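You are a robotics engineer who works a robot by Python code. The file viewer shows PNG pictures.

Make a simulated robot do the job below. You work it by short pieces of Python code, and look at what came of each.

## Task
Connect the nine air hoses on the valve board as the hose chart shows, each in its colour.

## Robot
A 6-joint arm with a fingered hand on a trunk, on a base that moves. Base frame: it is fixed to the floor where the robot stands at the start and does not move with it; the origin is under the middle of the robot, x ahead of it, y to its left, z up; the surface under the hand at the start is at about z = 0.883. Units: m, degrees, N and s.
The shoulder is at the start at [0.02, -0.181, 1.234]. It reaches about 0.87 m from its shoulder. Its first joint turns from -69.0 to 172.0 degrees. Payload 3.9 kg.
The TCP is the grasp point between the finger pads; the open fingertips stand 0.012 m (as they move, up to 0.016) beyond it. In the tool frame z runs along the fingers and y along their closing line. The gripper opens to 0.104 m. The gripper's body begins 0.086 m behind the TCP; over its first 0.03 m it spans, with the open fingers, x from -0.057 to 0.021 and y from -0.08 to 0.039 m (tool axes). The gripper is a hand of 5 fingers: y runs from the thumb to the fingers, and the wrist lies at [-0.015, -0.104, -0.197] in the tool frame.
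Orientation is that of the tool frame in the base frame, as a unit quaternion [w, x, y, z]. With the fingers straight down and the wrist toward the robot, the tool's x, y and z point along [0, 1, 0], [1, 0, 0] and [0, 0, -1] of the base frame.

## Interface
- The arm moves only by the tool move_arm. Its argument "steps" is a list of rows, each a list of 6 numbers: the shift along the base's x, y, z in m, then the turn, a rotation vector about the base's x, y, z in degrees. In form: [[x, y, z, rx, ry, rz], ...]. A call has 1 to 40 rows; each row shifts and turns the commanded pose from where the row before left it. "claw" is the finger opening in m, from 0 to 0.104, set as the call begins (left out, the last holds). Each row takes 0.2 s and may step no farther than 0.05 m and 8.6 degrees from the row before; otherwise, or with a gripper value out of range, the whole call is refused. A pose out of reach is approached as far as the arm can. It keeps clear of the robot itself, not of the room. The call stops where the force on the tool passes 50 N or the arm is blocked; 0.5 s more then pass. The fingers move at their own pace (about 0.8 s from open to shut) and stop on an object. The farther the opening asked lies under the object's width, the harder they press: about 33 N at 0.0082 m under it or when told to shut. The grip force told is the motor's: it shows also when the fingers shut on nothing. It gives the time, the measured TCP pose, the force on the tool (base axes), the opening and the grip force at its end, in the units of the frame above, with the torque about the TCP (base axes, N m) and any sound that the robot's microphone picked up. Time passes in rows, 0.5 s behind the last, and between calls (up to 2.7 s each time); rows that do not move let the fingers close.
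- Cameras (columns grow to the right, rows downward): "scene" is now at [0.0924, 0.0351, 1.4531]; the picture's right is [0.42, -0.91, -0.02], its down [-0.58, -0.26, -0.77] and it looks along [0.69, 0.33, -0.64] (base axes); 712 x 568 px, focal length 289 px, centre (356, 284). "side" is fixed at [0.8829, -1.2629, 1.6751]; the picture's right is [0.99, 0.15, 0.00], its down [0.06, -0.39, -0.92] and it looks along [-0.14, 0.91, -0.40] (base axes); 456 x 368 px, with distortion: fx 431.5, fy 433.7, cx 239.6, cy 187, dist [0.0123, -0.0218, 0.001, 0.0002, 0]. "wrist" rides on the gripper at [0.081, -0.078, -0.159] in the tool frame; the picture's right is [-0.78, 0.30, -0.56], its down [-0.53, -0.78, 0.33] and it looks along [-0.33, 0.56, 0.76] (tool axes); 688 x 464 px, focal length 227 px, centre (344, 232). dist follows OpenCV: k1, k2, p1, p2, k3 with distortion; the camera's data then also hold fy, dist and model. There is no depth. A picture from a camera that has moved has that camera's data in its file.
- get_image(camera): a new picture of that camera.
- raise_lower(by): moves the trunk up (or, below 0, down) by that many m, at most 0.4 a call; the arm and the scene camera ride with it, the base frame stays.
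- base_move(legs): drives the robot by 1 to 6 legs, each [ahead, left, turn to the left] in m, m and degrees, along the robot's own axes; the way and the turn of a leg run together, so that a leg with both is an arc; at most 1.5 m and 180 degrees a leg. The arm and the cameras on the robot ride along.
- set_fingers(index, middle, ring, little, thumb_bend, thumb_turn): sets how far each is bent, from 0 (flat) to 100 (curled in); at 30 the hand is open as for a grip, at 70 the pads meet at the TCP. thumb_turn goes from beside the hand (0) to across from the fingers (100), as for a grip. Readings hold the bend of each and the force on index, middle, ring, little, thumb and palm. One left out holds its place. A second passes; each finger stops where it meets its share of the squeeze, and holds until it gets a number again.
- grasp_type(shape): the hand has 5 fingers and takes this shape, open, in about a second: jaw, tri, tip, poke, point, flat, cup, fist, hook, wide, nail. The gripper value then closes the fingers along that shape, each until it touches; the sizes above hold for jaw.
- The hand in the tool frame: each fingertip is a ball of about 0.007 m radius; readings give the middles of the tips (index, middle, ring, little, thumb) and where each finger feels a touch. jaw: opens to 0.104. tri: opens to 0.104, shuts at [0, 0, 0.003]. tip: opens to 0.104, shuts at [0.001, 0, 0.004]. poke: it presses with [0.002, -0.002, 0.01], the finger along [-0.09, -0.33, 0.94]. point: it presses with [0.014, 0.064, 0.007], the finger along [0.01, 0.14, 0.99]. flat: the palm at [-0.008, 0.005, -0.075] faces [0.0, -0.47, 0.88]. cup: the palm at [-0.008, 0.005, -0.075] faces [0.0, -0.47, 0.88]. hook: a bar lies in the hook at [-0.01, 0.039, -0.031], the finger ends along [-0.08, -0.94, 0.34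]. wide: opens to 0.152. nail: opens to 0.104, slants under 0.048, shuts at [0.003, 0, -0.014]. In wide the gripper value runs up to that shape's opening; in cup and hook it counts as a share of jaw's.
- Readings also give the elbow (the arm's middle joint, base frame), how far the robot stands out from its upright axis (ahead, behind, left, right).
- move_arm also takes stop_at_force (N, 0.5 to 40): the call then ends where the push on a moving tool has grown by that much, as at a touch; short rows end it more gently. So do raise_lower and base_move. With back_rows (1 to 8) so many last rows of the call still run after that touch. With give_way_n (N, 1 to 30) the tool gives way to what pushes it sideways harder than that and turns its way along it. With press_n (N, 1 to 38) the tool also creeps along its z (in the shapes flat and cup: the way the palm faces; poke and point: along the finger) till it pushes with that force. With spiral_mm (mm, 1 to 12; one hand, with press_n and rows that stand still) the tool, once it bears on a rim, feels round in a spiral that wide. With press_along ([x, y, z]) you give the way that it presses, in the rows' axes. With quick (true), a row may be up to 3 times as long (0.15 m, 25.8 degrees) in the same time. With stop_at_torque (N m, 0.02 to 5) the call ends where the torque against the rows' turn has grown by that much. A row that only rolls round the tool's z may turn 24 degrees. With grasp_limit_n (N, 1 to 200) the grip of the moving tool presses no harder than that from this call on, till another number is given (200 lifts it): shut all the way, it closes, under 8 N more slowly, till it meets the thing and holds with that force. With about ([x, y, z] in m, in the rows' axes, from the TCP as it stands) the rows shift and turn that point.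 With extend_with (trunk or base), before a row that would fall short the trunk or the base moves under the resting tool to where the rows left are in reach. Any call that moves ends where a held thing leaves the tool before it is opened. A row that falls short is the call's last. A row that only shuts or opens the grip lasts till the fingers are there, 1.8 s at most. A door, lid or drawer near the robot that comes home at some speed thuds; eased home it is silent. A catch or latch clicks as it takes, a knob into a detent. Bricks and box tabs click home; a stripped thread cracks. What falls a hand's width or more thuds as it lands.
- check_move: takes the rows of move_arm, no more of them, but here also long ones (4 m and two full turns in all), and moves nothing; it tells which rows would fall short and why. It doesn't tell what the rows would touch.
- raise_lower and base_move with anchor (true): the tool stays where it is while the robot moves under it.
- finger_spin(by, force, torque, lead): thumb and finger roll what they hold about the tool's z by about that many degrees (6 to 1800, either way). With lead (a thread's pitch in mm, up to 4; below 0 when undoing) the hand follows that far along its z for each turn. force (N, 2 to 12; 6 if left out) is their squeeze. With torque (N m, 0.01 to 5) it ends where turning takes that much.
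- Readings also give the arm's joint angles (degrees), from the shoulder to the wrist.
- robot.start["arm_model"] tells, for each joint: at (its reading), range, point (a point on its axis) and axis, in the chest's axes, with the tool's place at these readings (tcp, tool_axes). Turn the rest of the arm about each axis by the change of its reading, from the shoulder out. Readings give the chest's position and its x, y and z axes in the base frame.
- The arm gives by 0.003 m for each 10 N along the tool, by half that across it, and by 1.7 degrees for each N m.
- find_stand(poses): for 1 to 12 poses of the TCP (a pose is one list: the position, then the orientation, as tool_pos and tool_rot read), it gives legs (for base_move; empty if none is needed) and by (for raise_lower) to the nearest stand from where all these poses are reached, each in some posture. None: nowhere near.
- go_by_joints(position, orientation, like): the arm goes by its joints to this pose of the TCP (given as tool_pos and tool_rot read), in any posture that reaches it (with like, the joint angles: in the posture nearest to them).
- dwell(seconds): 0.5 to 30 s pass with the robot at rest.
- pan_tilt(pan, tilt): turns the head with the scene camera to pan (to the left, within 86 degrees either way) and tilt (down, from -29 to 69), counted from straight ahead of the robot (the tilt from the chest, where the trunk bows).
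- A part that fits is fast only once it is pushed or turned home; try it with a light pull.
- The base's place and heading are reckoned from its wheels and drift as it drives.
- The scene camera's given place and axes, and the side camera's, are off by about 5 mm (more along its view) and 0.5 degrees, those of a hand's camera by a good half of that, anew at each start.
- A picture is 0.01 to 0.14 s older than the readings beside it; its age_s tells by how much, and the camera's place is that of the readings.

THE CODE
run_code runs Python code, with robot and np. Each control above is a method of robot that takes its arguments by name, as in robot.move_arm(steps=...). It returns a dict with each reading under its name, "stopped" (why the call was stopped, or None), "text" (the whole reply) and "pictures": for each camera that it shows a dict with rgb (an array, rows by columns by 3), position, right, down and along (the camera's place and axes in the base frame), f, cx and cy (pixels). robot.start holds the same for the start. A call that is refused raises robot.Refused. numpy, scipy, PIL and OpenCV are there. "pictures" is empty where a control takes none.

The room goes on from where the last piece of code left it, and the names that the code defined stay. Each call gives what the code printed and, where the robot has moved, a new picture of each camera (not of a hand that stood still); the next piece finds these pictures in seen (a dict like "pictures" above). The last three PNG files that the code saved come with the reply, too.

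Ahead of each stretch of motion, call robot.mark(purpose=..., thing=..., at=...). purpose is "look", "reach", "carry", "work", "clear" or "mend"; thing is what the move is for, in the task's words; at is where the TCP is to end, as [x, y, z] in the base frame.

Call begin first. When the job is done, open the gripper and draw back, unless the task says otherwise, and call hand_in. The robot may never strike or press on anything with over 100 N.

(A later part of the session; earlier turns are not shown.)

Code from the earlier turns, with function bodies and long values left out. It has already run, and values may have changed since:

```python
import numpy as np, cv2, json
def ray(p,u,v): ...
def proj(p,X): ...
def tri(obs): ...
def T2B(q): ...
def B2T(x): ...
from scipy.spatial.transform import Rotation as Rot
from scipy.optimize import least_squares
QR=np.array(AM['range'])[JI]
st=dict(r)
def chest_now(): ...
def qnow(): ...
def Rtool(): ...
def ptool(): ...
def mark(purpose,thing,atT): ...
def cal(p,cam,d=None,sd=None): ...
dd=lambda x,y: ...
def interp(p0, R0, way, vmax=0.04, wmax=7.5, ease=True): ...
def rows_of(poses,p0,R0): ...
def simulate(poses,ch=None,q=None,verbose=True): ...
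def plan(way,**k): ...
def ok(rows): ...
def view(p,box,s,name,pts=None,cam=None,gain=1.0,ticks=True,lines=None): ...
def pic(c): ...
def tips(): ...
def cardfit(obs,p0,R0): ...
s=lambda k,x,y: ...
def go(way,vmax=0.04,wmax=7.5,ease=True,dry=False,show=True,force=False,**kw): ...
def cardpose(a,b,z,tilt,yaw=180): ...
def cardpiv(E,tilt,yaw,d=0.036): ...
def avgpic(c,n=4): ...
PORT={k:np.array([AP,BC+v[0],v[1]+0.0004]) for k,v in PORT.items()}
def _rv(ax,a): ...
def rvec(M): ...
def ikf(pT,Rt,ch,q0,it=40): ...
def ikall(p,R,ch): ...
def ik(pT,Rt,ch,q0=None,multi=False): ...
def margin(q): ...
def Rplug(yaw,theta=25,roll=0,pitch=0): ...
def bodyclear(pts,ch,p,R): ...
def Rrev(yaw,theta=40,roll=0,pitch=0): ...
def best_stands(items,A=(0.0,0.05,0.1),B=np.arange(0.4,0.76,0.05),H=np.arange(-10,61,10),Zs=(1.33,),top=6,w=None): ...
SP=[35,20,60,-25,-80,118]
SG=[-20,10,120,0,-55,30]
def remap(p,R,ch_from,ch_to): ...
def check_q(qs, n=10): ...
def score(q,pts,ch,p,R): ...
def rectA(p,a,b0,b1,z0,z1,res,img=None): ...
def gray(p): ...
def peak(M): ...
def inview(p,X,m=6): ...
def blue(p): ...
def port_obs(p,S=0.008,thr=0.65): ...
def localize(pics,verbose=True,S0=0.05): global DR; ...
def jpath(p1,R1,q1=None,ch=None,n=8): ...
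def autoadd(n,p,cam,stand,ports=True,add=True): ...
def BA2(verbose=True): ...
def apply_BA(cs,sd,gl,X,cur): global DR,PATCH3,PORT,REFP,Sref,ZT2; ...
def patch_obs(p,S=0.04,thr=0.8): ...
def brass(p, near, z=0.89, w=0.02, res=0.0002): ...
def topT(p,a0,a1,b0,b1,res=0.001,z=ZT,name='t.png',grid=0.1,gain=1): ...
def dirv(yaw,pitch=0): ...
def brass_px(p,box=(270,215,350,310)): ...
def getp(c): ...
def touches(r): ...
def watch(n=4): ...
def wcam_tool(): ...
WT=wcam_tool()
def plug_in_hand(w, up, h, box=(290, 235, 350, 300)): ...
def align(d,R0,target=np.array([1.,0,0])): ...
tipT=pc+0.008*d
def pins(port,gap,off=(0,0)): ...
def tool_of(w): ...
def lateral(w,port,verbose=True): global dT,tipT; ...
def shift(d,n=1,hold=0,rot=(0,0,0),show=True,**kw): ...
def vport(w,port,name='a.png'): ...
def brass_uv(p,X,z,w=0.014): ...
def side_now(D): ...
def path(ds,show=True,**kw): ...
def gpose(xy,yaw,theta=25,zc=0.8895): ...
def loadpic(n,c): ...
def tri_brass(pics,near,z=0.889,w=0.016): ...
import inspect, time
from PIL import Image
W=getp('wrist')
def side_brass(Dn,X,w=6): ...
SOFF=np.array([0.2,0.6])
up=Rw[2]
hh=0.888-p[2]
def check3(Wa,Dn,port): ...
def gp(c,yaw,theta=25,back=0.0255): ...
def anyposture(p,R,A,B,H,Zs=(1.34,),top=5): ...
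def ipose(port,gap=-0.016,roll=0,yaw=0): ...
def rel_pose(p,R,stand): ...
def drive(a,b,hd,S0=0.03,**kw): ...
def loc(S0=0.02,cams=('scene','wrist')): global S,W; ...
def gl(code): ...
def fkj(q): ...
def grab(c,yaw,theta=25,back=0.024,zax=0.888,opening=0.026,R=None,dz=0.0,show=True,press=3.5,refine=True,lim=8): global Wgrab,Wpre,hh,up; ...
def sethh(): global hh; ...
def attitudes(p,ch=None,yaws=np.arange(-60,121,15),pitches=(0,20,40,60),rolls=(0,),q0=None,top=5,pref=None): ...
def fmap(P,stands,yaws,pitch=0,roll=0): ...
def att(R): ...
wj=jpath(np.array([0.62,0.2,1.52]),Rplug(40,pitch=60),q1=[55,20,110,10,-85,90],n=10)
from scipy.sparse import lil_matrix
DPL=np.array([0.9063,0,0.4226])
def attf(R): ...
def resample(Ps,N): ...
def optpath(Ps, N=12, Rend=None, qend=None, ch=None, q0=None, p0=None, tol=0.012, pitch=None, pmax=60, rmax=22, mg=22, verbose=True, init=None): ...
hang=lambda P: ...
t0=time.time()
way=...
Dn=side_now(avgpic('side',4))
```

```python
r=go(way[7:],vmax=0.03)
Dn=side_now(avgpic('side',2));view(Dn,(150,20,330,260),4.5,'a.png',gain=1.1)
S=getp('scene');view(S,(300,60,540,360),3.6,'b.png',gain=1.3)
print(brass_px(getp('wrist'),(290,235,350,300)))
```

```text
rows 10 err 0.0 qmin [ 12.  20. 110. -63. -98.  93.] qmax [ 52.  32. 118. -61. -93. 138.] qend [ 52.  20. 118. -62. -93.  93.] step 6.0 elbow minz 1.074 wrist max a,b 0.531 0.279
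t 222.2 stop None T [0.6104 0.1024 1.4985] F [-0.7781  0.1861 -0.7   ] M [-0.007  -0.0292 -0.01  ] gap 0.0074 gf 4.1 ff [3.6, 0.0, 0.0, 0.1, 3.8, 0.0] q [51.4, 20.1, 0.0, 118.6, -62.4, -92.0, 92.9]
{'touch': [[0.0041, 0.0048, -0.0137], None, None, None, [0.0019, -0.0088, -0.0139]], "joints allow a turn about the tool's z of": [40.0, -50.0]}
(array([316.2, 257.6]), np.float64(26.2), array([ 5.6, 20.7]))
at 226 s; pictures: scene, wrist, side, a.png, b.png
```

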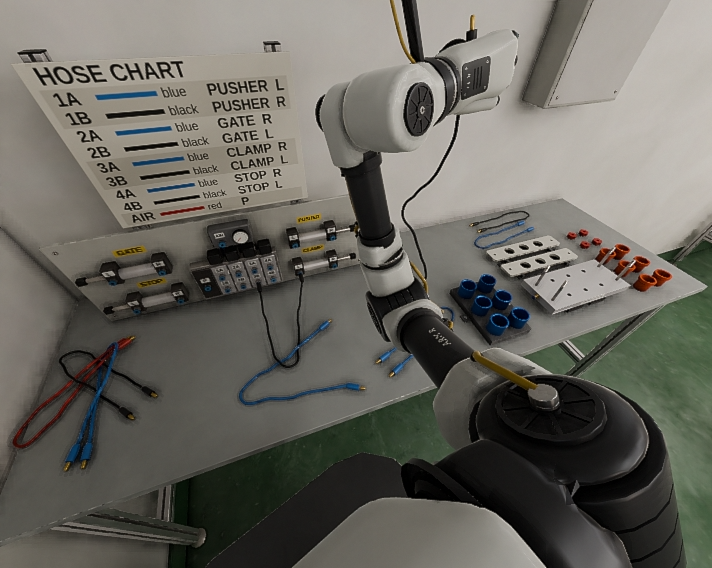

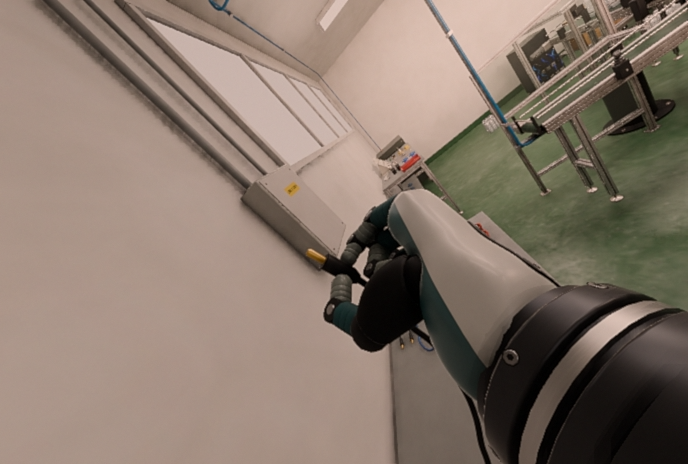

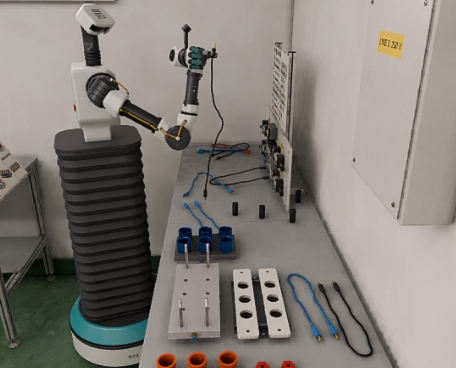

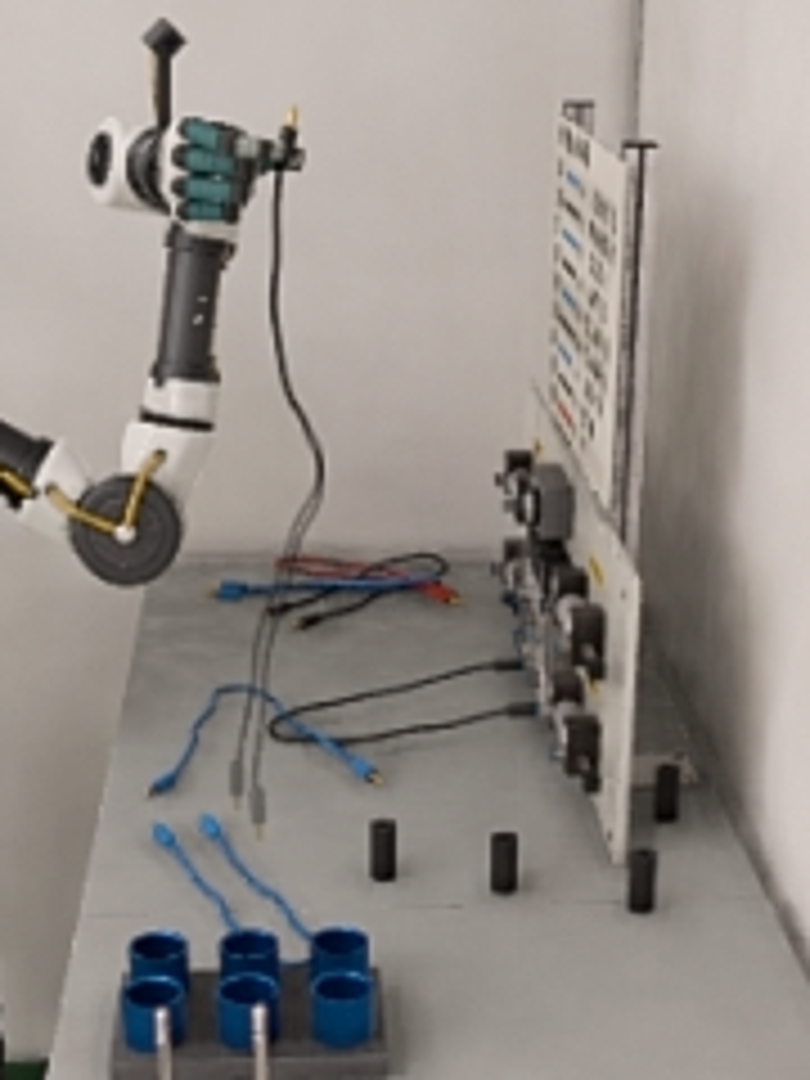

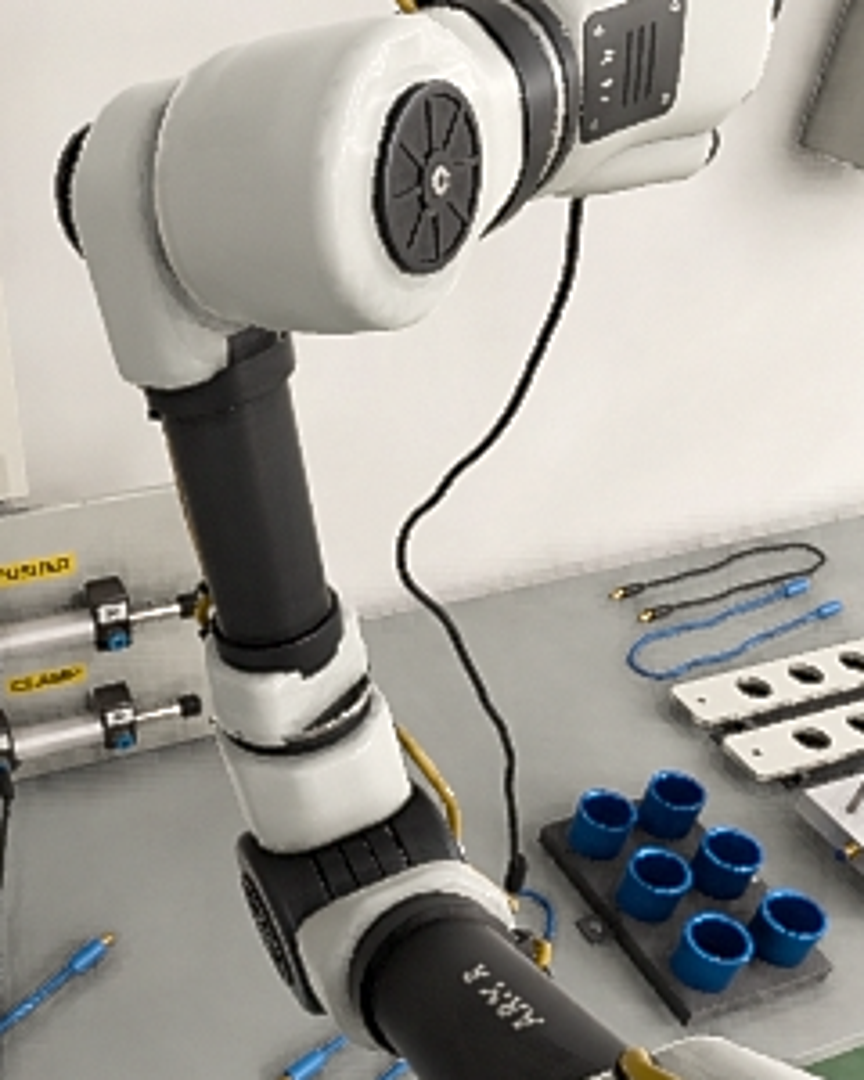

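```python
src=inspect.getsource(interp).replace("w=15 if ease else 1","w=(15 if ease is True else int(ease)) if ease else 1");exec(src)
way,Qp=optpath([[0.6,0.3,1.51],[0.61,0.5,1.51],[0.61,0.69,1.50]],N=8,pitch=hang,qend=[55,0,118,10,-86,82])
Rend=Rplug(0,roll=5)
way2,Qp2=optpath([[0.60,0.68,1.42],[0.58,0.56,1.27],[0.58,0.46,1.13],[0.66,0.43,1.02],[0.77,0.445,0.94]],N=12,pitch=hang,q0=Qp[-1],Rend=Rend,qend=SP)
```

```text
[0.613 0.171 1.503] [ 11  61 -17] [ 55  10 129 -49 -95  82] off 0.009 clr 0.17
[0.616 0.245 1.508] [ 34  62 -20] [ 57   3 136 -35 -98  75] off 0.015 clr 0.16
[0.619 0.322 1.51 ] [ 56  62 -23] [  57   -2  139  -19 -100   75] off 0.018 clr 0.15
[0.62  0.399 1.511] [ 75  61 -23] [  57   -3  139   -1 -101   77] off 0.016 clr 0.14
[0.617 0.473 1.511] [ 93  57 -23] [ 58  -4 134  18 -99  79] off 0.01 clr 0.15
[0.614 0.544 1.509] [107  55 -18] [ 60  -5 125  35 -96  77] off 0.004 clr 0.15
[0.614 0.616 1.505] [115  56  -8] [ 63  -8 111  48 -93  75] off 0.004 clr 0.16
[0.61 0.69 1.5 ] [119  61   7] [ 68 -12  93  59 -90  72] off 0.0 clr 0.18
[0.604 0.676 1.441] [125  60   3] [ 60 -10  97  65 -90  65] off 0.006 clr 0.15
[0.597 0.651 1.39 ] [131  57  -2] [ 52  -7 103  68 -91  60] off 0.004 clr 0.12
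[0.59  0.618 1.343] [133  51  -7] [ 45  -2 110  70 -91  54] off 0.001 clr 0.11
[0.584 0.581 1.296] [132  43 -10] [ 38   4 117  69 -92  49] off 0.001 clr 0.1
[0.58  0.545 1.248] [128  34 -10] [ 32   9 123  66 -92  44] off 0.0 clr 0.1
[0.579 0.509 1.199] [122  26  -7] [ 26  13 128  61 -93  41] off 0.001 clr 0.1
[0.583 0.478 1.149] [115  20  -2] [ 20  15 129  54 -95  40] off 0.004 clr 0.1
[0.602 0.454 1.102] [103  17   6] [ 18  13 125  44 -96  42] off 0.003 clr 0.09
[0.642 0.437 1.054] [83 13 17] [ 20   8 115  29 -98  50] off 0.007 clr 0.07
[0.699 0.423 1.012] [56  4 27] [ 27   1  98   7 -98  66] off 0.027 clr 0.05
[0.743 0.434 0.97 ] [23 -7 24] [ 36  -8  72 -21 -94  95] off 0.023 clr 0.06
[0.77  0.445 0.94 ] [0 0 5] [ 44 -15  41 -50 -84 130] off 0.0 clr 0.08
at 226 s; pictures: none, as the robot has not moved
```

```python
items=[(*ipose('4B',roll=5),SP),(*gp((0.63,0.70),80),SG),(*ipose('SL',roll=20),SP)]
o=best_stands(items,A=(0.07,0.115),B=np.arange(0.6,0.73,0.04),H=np.arange(10,61,5),Zs=(1.343,),top=8)
items=[(*ipose('4B',roll=5),SP),(*gp((0.63,0.70),80),SG),(*ipose('SL',roll=35),SP)]
o=best_stands(items,A=(0.07,0.115),B=np.arange(0.6,0.73,0.04),H=np.arange(10,61,5),Zs=(1.343,),top=4)
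```

```text
27.6 (0.115, 0.72, 40.0, 1.343) [30. 30. 28.] [[5, 46, 76, 6, -85, 133], [-26, 27, 114, -4, -50, 81], [43, 6, 48, -23, -86, 139]]
25.6 (0.115, 0.68, 45.0, 1.343) [27. 29. 26.] [[-1, 50, 81, 11, -88, 141], [-26, 25, 115, -8, -53, 85], [44, 8, 46, -21, -86, 142]]
25.4 (0.115, 0.72, 45.0, 1.343) [28. 29. 25.] [[-9, 57, 81, 19, -83, 144], [-35, 35, 115, -8, -47, 97], [38, 12, 55, -18, -90, 140]]
24.0 (0.07, 0.72, 50.0, 1.343) [29. 26. 24.] [[-8, 60, 70, 23, -77, 143], [-40, 49, 109, -8, -42, 115], [43, 19, 44, -13, -84, 140]]
22.4 (0.115, 0.64, 50.0, 1.343) [23. 30. 22.] [[-8, 54, 85, 17, -90, 149], [-26, 23, 114, -12, -56, 89], [45, 10, 42, -20, -87, 146]]
18.5 (0.115, 0.72, 35.0, 1.343) [31. 31. 19.] [[16, 37, 70, -3, -84, 125], [-19, 20, 113, -1, -53, 68], [48, 1, 39, -26, -81, 139]]
17.7 (0.07, 0.68, 55.0, 1.343) [18. 26. 22.] [[-20, 67, 76, 32, -76, 154], [-40, 48, 110, -10, -46, 119], [43, 22, 42, -12, -84, 143]]
16.8 (0.115, 0.68, 50.0, 1.343) [17. 28. 25.] [[-19, 63, 86, 26, -83, 155], [-34, 33, 116, -11, -51, 100], [39, 14, 54, -17, -90, 143]]
30.6 (0.07, 0.72, 45.0, 1.343) [36. 35. 31.] [[8, 50, 64, 10, -79, 132], [-29, 39, 109, -2, -46, 95], [41, 18, 51, -1, -79, 139]]
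29.6 (0.115, 0.72, 40.0, 1.343) [30. 30. 31.] [[5, 46, 76, 6, -85, 133], [-26, 27, 114, -4, -50, 81], [36, 11, 61, -6, -84, 139]]
29.1 (0.07, 0.68, 50.0, 1.343) [32. 34. 29.] [[-1, 54, 70, 16, -82, 140], [-30, 38, 110, -5, -49, 100], [41, 20, 50, 0, -80, 143]]
28.0 (0.115, 0.72, 35.0, 1.343) [31. 31. 28.] [[16, 37, 70, -3, -84, 125], [-19, 20, 113, -1, -53, 68], [41, 5, 54, -10, -81, 137]]
at 226 s; pictures: none, as the robot has not moved
```

```python
stand=(0.11,0.71,40)
p1,_=rel_pose([0.61,0.68,1.51],np.eye(3),stand);print(p1)
way,Qp=optpath([p1],N=3,pitch=hang,qend=qnow())
r=go(way,vmax=0.03,ease=50)
r=drive(*stand)
Dn=side_now(D:=robot.get_image(camera='side')['pictures']['side']);view(Dn,(150,20,330,260),4.5,'a.png',gain=1.1)
print(brass_px(W,(290,235,350,300)))
```

```text
[0.5637 0.2271 1.51  ]
[0.595 0.144 1.504] [ -6  60 -15] [ 56   9 123 -64 -93  84] off 0.001 clr 0.17
[0.58  0.185 1.507] [-5 60 -7] [ 61  -1 128 -65 -95  76] off 0.001 clr 0.16
[0.564 0.227 1.51 ] [-1 60  0] [ 65 -12 132 -66 -96  69] off 0.0 clr 0.16
rows 10 err 0.0 qmin [ 51. -12. 119. -66. -96.  69.] qmax [ 65.  20. 132. -62. -92.  93.] qend [ 65. -12. 132. -66. -96.  69.] step 6.0 elbow minz 1.169 wrist max a,b 0.476 0.336
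t 232.0 stop None T [0.5604 0.2262 1.5116] F [0.4313 0.5138 0.5   ] M [-0.0264 -0.0245  0.02  ] gap 0.0078 gf 3.8 ff [4.1, 0.0, 0.0, 0.0, 4.0, 0.0] q [66.7, -12.0, 0.0, 132.1, -66.2, -97.5, 67.8]
{'touch': [[0.0037, 0.005, -0.014], None, None, None, [0.0039, -0.0085, -0.0148]], "joints allow a turn about the tool's z of": [20.0, -40.0]}
t 234.9 stop None T [0.6058 0.6856 1.5113] F [ 0.4398 -0.3108 -1.8   ] M [-0.0042 -0.0607 -0.01  ] gap 0.0078 gf 3.8 ff [4.1, 0.0, 0.0, 0.1, 4.0, 0.0] q [66.6, -11.8, 0.0, 132.0, -66.0, -97.6, 67.9]
{'touch': [[0.0026, 0.0046, -0.0142], None, None, None, [0.0029, -0.0078, -0.0152]]}
drift [-24.8  -1.3] -1.91 n 36 rms 0.17 base [ 0.104  0.712 39.393]
(array([318.6, 257. ]), np.float64(24.3), array([ 5.8, 20.8]))
at 240 s; pictures: scene, wrist, side, a.png
```

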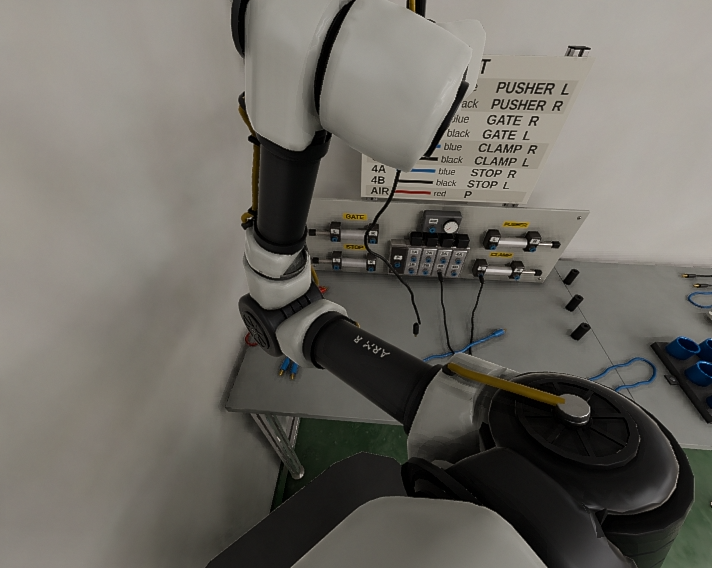

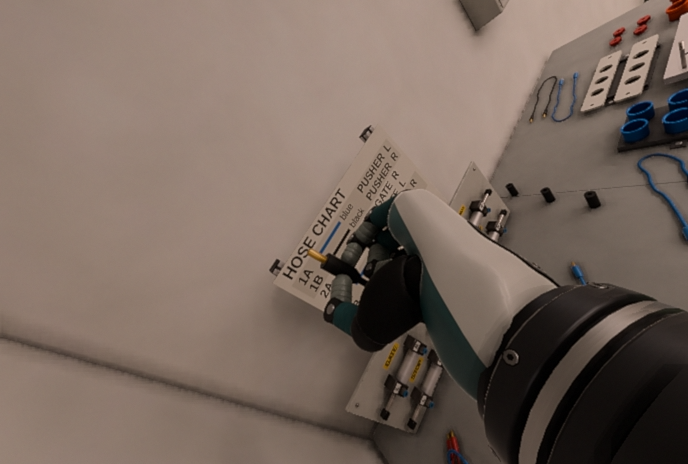

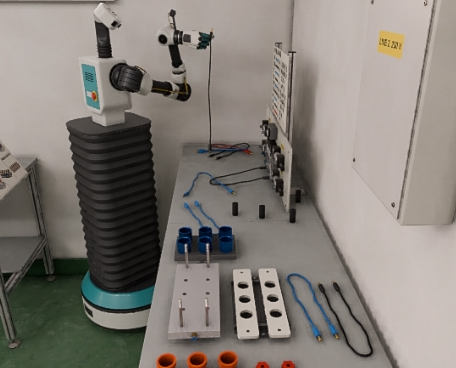

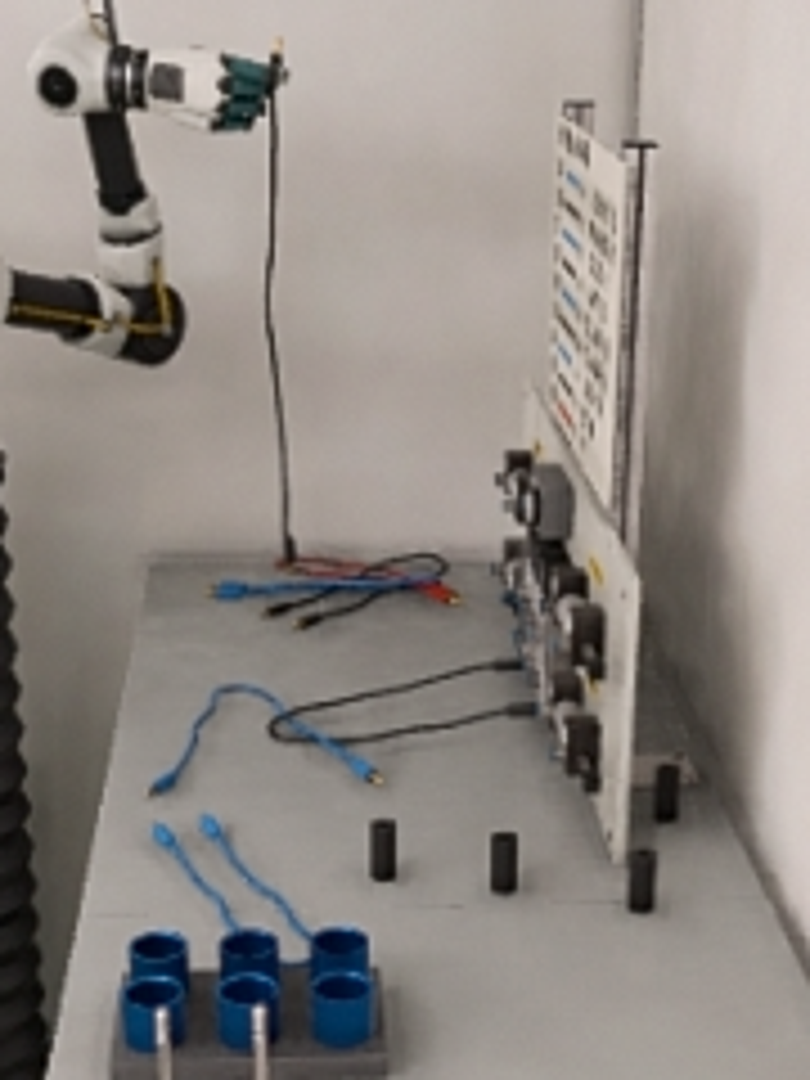

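```python
UPL=np.array([0.4226,0,-0.9063])
def attf(R):
    u=R[2];pi=np.degrees(np.arctan2(u@DPL,u@UPL));ro=np.degrees(np.arcsin(np.clip(-u[1],-1,1)));l=-R[:,1]
    return np.degrees(np.arctan2(-l[0],l[1])),pi,ro
src=inspect.getsource(optpath).replace("pmax=60,rmax=22","pmax=125,rmax=15,wp=12").replace("(pi-pt)/40,ro/60","(pi-pt)/wp,ro/30").replace("max(pts[[2,4],1].max()-0.95,0)/0.01]","max(pts[[2,4],1].max()-0.95,0)/0.01+max(1.0-pts[[2,4],2].min(),0)/0.01]")
exec(src)
pf=lambda P:np.interp(P[2],[0.95,1.05,1.15,1.27,1.45],[0,15,60,105,110])
Rend=Rplug(0,roll=5)
way,Qp=optpath([[0.61,0.69,1.43],[0.58,0.57,1.28],[0.58,0.47,1.14],[0.66,0.435,1.02],[0.77,0.445,0.94]],N=14,pitch=pf,Rend=Rend,qend=[5,46,76,6,-85,133])
print(go(way,dry=True))
```

```text
[0.627 0.67  1.468] [12 70  8] [ 49 -11 131 -73 -84  97] off 0.027 clr 0.1
[0.631 0.649 1.427] [ 2 79  3] [ 32  -3 129 -82 -75 120] off 0.04 clr 0.05
[0.613 0.63  1.382] [-5 86 -8] [ 13   8 128 -91 -73 138] off 0.023 clr 0.06
[0.594 0.61  1.336] [ -9  88 -13] [  0  15 128 -96 -78 148] off 0.005 clr 0.07
[0.582 0.582 1.295] [-12  86 -15] [-10  19 128 -95 -86 153] off 0.004 clr 0.08
[0.578 0.552 1.252] [-13  79 -15] [-17  22 128 -91 -93 154] off 0.005 clr 0.08
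[0.578 0.524 1.208] [-13  70 -15] [-22  24 129 -83 -99 154] off 0.007 clr 0.09
[0.58  0.5   1.162] [-11  59 -16] [ -28   26  129  -74 -103  155] off 0.013 clr 0.1
[0.593 0.482 1.116] [ -8  49 -16] [ -31   30  127  -62 -105  156] off 0.018 clr 0.12
[0.62  0.469 1.072] [ -4  38 -17] [ -31   36  123  -49 -105  156] off 0.018 clr 0.15
[0.652 0.454 1.028] [  0  27 -18] [ -30   41  118  -36 -103  154] off 0.017 clr 0.19
[0.691 0.442 0.995] [  3  17 -15] [ -25   46  111  -21 -100  150] off 0.01 clr 0.23
[0.732 0.44  0.967] [ 3  8 -7] [-16  48 102  -6 -96 145] off 0.006 clr 0.26
[0.77  0.445 0.94 ] [0 0 5] [ -5  50  91  11 -92 141] off 0.0 clr 0.27
rows 24 err 0.0 qmin [ -31.  -11.   91.  -95. -105.   72.] qmax [ 64.  50. 132.  11. -73. 156.] qend [ -5.  50.  91.  11. -92. 141.] step 12.0 elbow minz 1.021 wrist max a,b 0.673 0.747
True
at 243 s; pictures: scene, wrist, side
```

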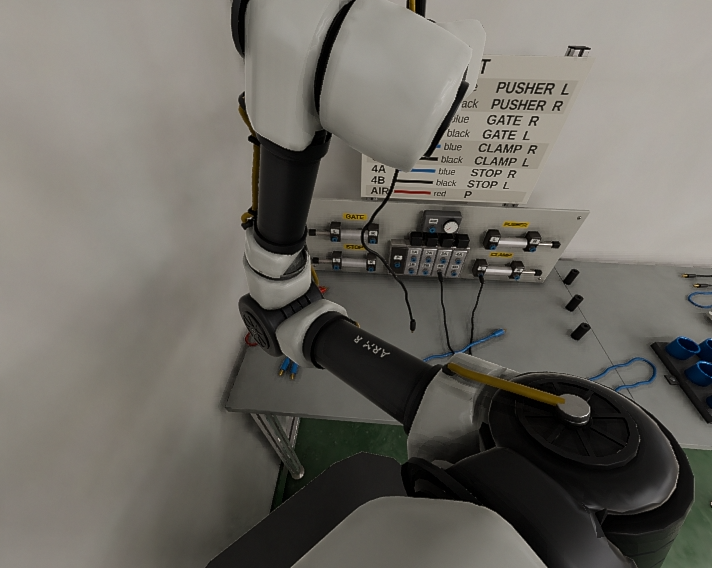

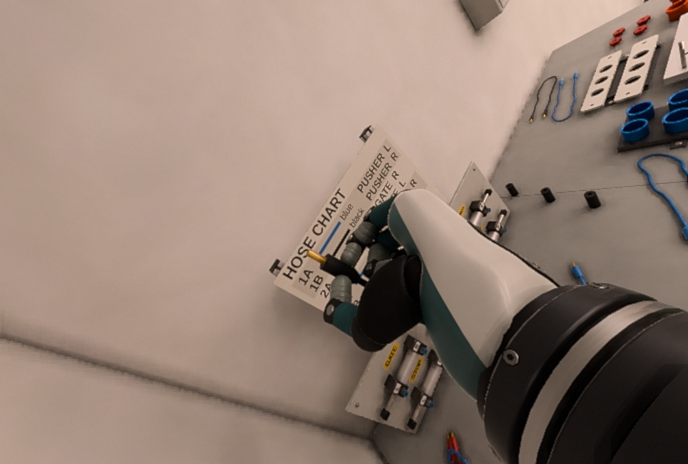

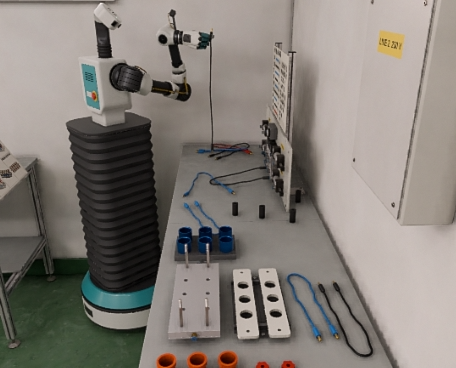

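```python
pf=lambda P:np.interp(P[2],[0.95,1.05,1.15,1.27,1.45],[0,15,55,85,80])
way,Qp=optpath([[0.635,0.70,1.43],[0.60,0.59,1.29],[0.59,0.48,1.15],[0.66,0.435,1.02],[0.768,0.445,0.935]],N=14,pitch=pf,Rend=Rend,qend=[5,46,76,6,-85,133],tol=0.008,init=Qp)
r=go(way,vmax=0.045,ease=25)
W=getp('wrist');S=getp('scene');Dn=side_now(avgpic('side',6))
print(brass_px(W,(290,235,350,300)))
check3(W,Dn,'4B')
topT(S,0.42,0.9,0.25,0.95,res=0.0007,z=0.888,name='t.png',grid=0.05,gain=1.5)
```

```text
[0.632 0.687 1.466] [16 66  2] [ 50 -12 131 -69 -84  88] off 0.011 clr 0.11
[0.647 0.676 1.423] [10 72 -3] [ 33  -5 130 -73 -73 107] off 0.021 clr 0.05
[0.633 0.649 1.381] [  3  78 -14] [ 14   7 131 -80 -68 123] off 0.016 clr 0.05
[0.615 0.625 1.337] [  0  80 -16] [  1  13 132 -86 -73 137] off 0.003 clr 0.07
[0.602 0.594 1.295] [ -4  79 -15] [ -8  18 131 -87 -81 146] off 0.001 clr 0.08
[0.597 0.562 1.254] [ -7  75 -15] [-15  22 130 -85 -90 150] off 0.001 clr 0.09
[0.594 0.531 1.211] [ -9  68 -15] [-21  26 130 -79 -97 153] off 0.003 clr 0.1
[0.592 0.502 1.169] [-10  59 -16] [ -27   29  129  -71 -103  154] off 0.007 clr 0.11
[0.603 0.481 1.124] [ -8  50 -17] [ -30   33  127  -61 -106  156] off 0.009 clr 0.13
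[0.626 0.465 1.079] [ -5  39 -18] [ -31   38  123  -48 -106  156] off 0.009 clr 0.16
[0.652 0.448 1.033] [ -1  27 -18] [ -30   42  118  -35 -104  155] off 0.009 clr 0.19
[0.688 0.44  0.997] [  2  17 -16] [ -25   46  111  -21 -101  151] off 0.005 clr 0.23
[0.729 0.441 0.966] [ 3  8 -7] [-16  48 103  -6 -96 146] off 0.003 clr 0.26
[0.768 0.445 0.935] [0 0 5] [ -6  49  91  10 -91 141] off 0.0 clr 0.26
rows 22 err 0.0 qmin [ -31.  -11.   91.  -86. -106.   71.] qmax [ 63.  49. 133.  10. -69. 156.] qend [ -6.  49.  91.  10. -91. 141.] step 13.0 elbow minz 1.02 wrist max a,b 0.671 0.737
t 253.1 stop None T [0.7674 0.4452 0.9359] F [-0.2189 -0.4605 -0.4   ] M [ 0.0049  0.0194 -0.02  ] gap 0.0078 gf 3.6 ff [4.1, 0.1, 0.1, 0.1, 3.9, 0.0] q [-5.2, 48.7, 0.0, 91.8, 9.3, -92.6, 140.8]
{'touch': [[0.004, 0.0047, -0.0136], None, None, None, [0.0024, -0.0087, -0.0143]], "joints allow a turn about the tool's z of": [50.0, -70.0]}
(array([317.4, 256.7]), np.float64(26.5), array([ 7.1, 20.7]))
tip-port mm [-45.6  -6.2  10. ] yaw,pitch [-6.7 -0.5] tipT [ 0.0318  0.0014 -0.    ] [ 7.1 20.7]
side tri minus plane est mm [-1.1  4.5 11.5] [0.0001, 0.0001] 18.0
at 253 s; pictures: scene, wrist, side, a.png, t.png
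```

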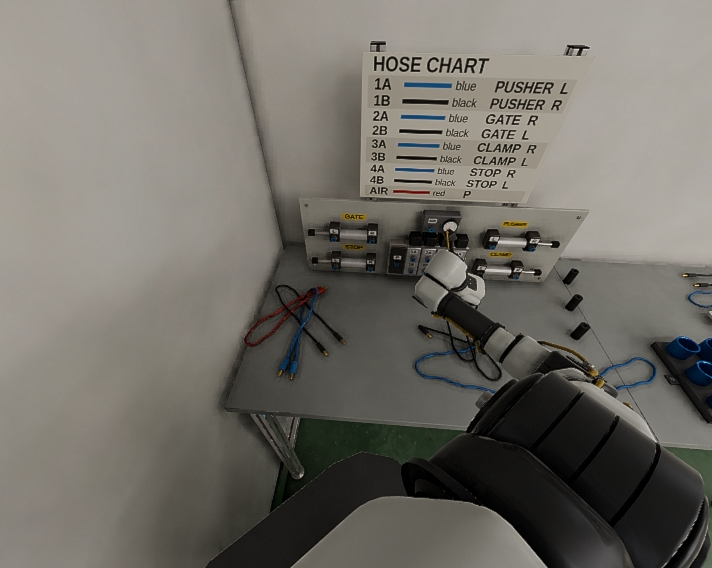

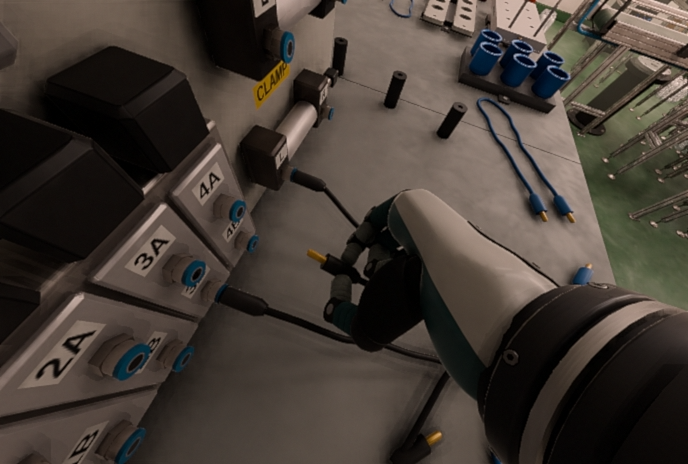

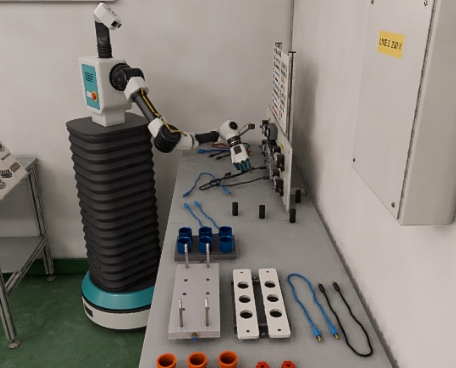

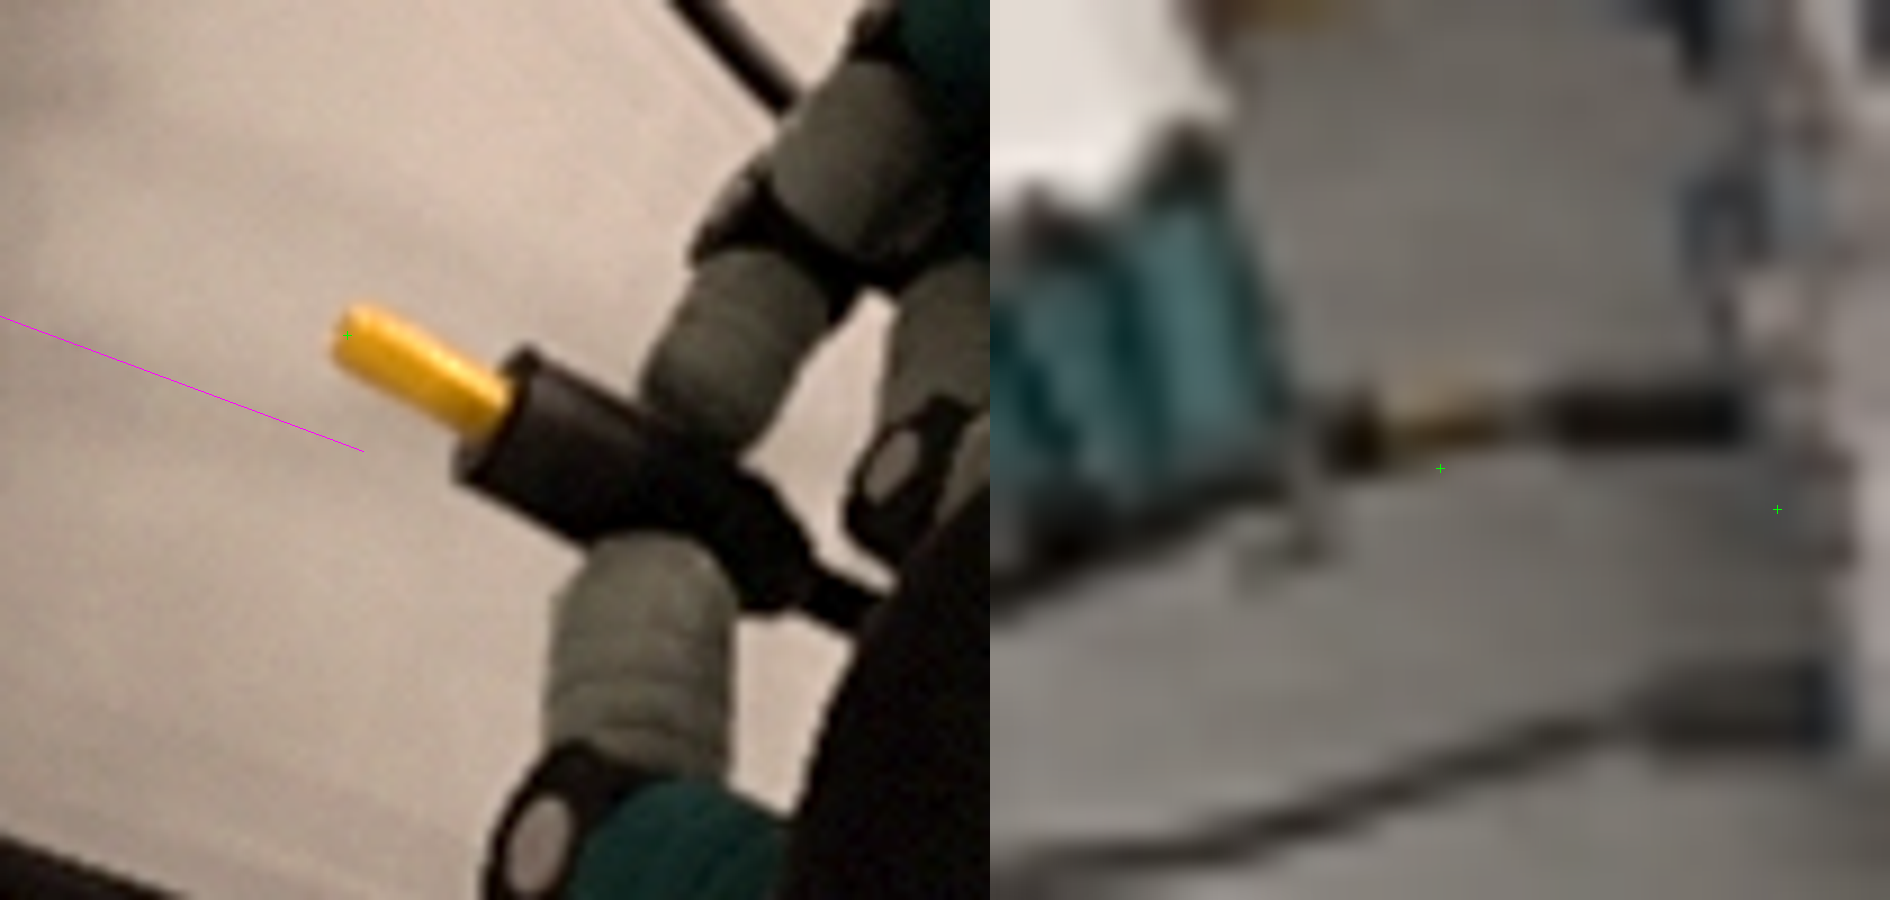

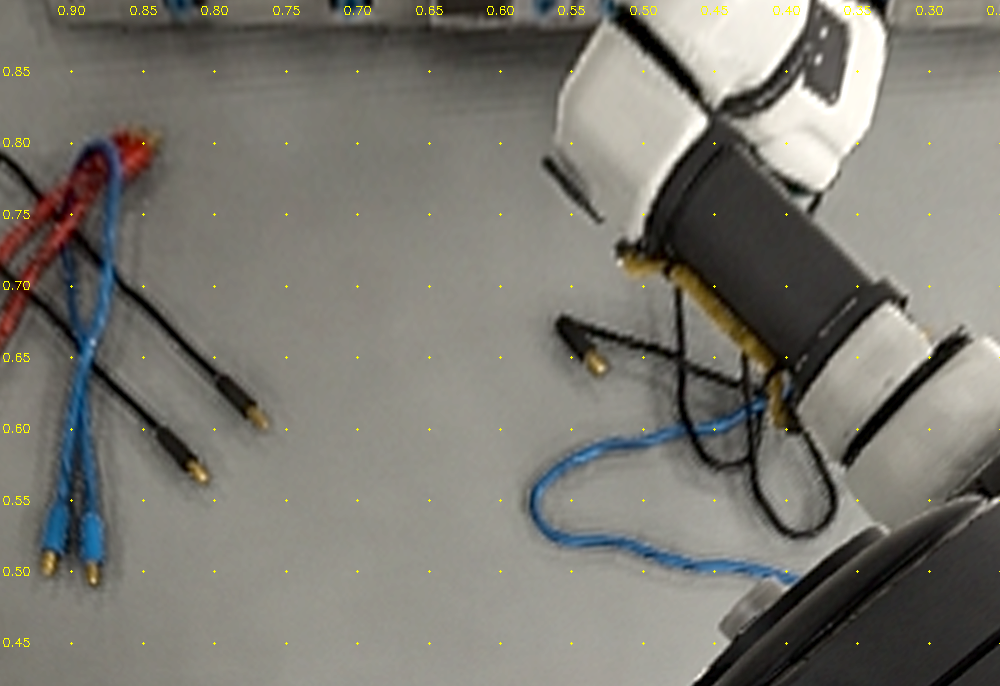

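```python
from scipy.ndimage import map_coordinates
def side_off(Dn,ports):
    g=Dn['rgb'].astype(float).mean(2);out=[]
    for k in ports:
        us=np.array([proj(Dn,T2B([a_,PORT[k][1],PORT[k][2]])) for a_ in np.linspace(0.820,0.834,5)]);dv=np.linspace(-3.2,3.8,29)
        pr=np.mean([map_coordinates(g,[u[1]+dv-0.5,np.full_like(dv,u[0]-0.5)],order=3) for u in us],0)
        bg=np.interp(dv,[dv[0],dv[-1]],[pr[0],pr[-1]]);m=np.clip(bg-pr,0,None);m=np.clip(m-0.3*m.max(),0,None);out.append((m*dv).sum()/m.sum())
    return np.round(out,2)
def plug3(w,Dn,verbose=True):
    global tipT,dT
    p,R=tool_of(w);c,ang,sz=brass_px(w,(290,235,350,300));pin=np.mean([x for x in (st['touch'][0],st['touch'][4]) if x is not None],0)
    pc,d0,_=plug_in_hand(w,up,hh);X0=p+R@pc
    us,q=side_brass(Dn,X0+[0,0.002,0.005]);X,er=tri([(w,*c),(Dn,*(us-SOFF))]);xt=R.T@(B2T(X)-p)
    pin=pin+up*(hh-pin@up)
    e=np.array([np.cos(np.radians(ang)),np.sin(np.radians(ang))]);n=np.cross(ray(WT,*(c-5*e))[1],ray(WT,*(c+5*e))[1]);n/=np.linalg.norm(n)
    d=xt-pin;L=np.linalg.norm(d);d=d/L;off=np.degrees(d@n);d=d-n*(d@n)*0.6;d/=np.linalg.norm(d)
    dT=d;tipT=xt+0.008*d;v=R@d
    if verbose: print('brass(tool)',xt.round(4),'L',round(L,4),'tri err',er,'q',q,'inplane off',round(off,1),'world yaw,pitch',np.degrees([np.arctan2(v[1],v[0]),np.arcsin(v[2])]).round(1))
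    return p+R@tipT
Dn=side_now(avgpic('side',16));W=cal(avgpic('wrist',3),'wrist')
print(side_off(Dn,['3B','CL']))
print(plug3(W,Dn)-PORT['4B'])
```

```text
[0.31 0.29]
brass(tool) [ 0.0282 -0.0049 -0.0141] L 0.0253 tri err [0.0002, 0.0002] q 17.0 inplane off 0.3 world yaw,pitch [ 4.6 26.8]
[-0.0478 -0.0002  0.0252]
at 253 s; pictures: none, as the robot has not moved
```

```python
SOFF=np.array([0.2,0.3]);plug3(W,Dn)
Rins=Rplug(-3,roll=8);pt=pins('4B',0.009);print(pt,Rins@dT)
r=go([(pins('4B',0.025),Rins),(pt,Rins)],vmax=0.015,show=False);r=path([[0,0,0]],show=True)
Dn=side_now(avgpic('side',16));W=cal(avgpic('wrist',3),'wrist')
X=plug3(W,Dn);print(X-PORT['4B'],side_off(Dn,['CL']))
def show3(w,Dn,port):
    p,R=tool_of(w);X=p+R@tipT;u=proj(Dn,T2B(X));a=view(Dn,(u[0]-15,u[1]-15,u[0]+15,u[1]+15),30,None,gain=1.2,pts=[X,PORT[port]])
    b=view(w,(270,215,380,315),9,None,gain=2.2,pts=[PORT[port],X],lines=[(PORT[port],PORT[port]-[0.05,0,0])])
    Image.fromarray(np.hstack([b,a])).save('a.png')
show3(W,Dn,'4B')
```

```text
brass(tool) [ 0.0277 -0.0043 -0.0129] L 0.0248 tri err [0.0003, 0.0003] q 17.0 inplane off 0.3 world yaw,pitch [ 3.4 24.1]
[0.8073 0.4476 0.9122] [ 0.9122 -0.0154  0.4095]
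t 254.8 stop None T [0.8062 0.4485 0.9106] F [-1.4081 -1.0897  0.6   ] M [0.0267 0.0242 0.05  ] gap 0.0069 gf 3.3 ff [4.2, 0.0, 0.1, 0.0, 4.2, 0.0] q [6.1, 42.9, 0.0, 76.7, 5.8, -86.2, 135.8]
{'mean force': [-0.68, -0.99, -0.17], 'touch': [[0.0038, 0.0052, -0.0132], None, None, None, [0.0018, -0.008, -0.013]], "joints allow a turn about the tool's z of": [60.0, -90.0]}
brass(tool) [ 0.0287 -0.006  -0.0109] L 0.0262 tri err [0.0013, 0.0013] q 12.0 inplane off 2.1 world yaw,pitch [ 3.6 20.9]
[-0.0079  0.0011 -0.003 ] [0.44]
at 255 s; pictures: scene, wrist, side, a.png
```

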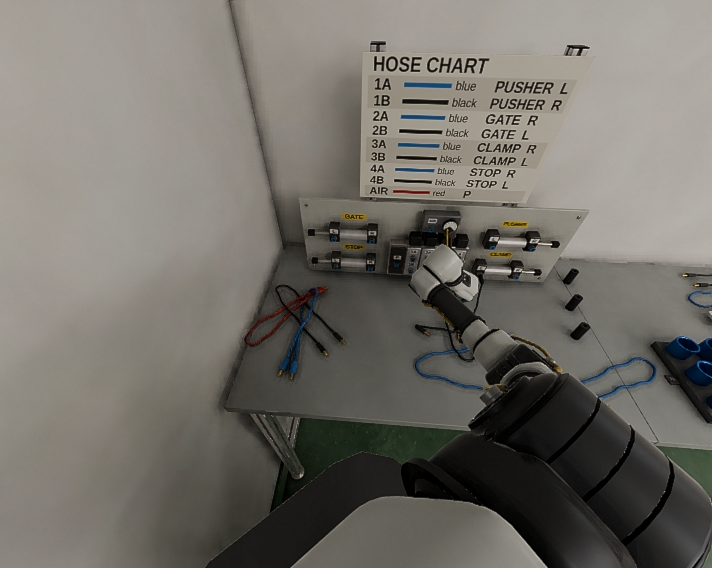

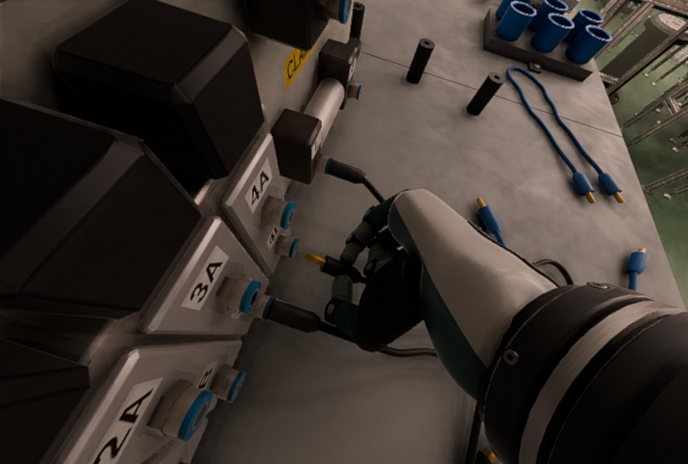

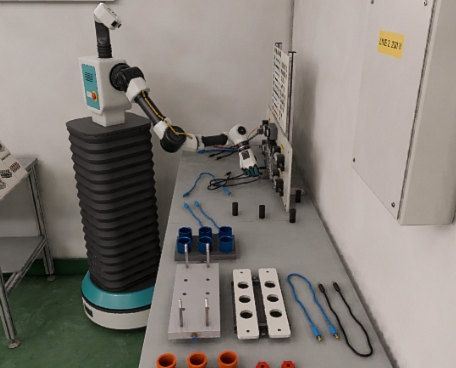

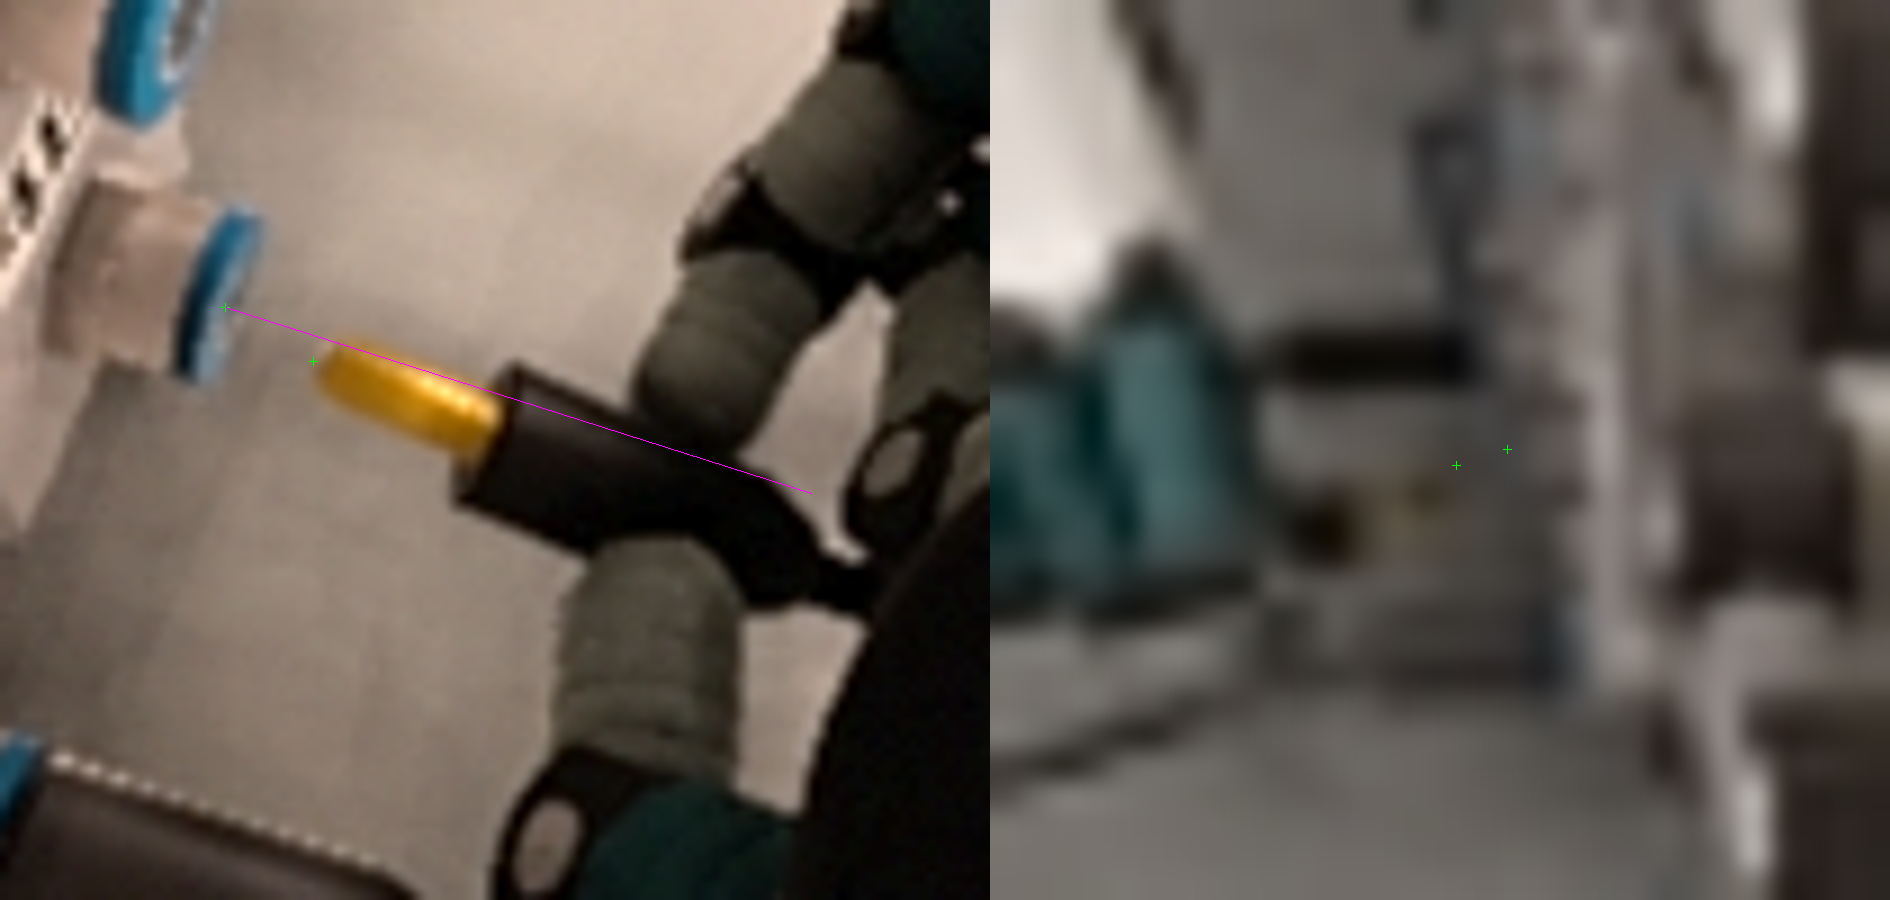

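```python
mark('work','push black hose plug into 4B',ipose('4B',-0.014,8)[0])
r=path([[0.001,-0.0008,0.0015]]*2+[[0.0015,0,0]]*6,stop_at_force=2.5)
Dn=side_now(avgpic('side',8));W=cal(avgpic('wrist',2),'wrist');print(ptool()+Rtool()@tipT-PORT['4B'],brass_px(W,(290,235,350,300)));show3(W,Dn,'4B')
```

```text
t 256.8 stop stopped in row 7: the force on the tool changed by as much as was asked; the commanded pose now lies on the row's line, as far along as the tool got T [0.8152 0.4456 0.9143] F [-0.8729  0.2194  0.2   ] M [-0.0024 -0.0097  0.05  ] gap 0.006 gf 5.1 ff [4.3, 0.0, 0.0, 0.1, 4.3, 0.0] q [7.9, 42.9, 0.0, 74.8, 5.6, -85.7, 134.6]
{'touch': [[0.0015, 0.0054, -0.0128], None, None, None, [0.002, -0.0084, -0.0152]], "joints allow a turn about the tool's z of": [70.0, -90.0], 'stopped in row 7': "the force on the tool changed by as much as was asked; the commanded pose now lies on the row's line, as far along as the tool got"}
[0.0008 0.0003 0.0006] (array([317.3, 260. ]), np.float64(20.4), array([ 7. , 20.1]))
at 257 s; pictures: scene, wrist, side, a.png
```

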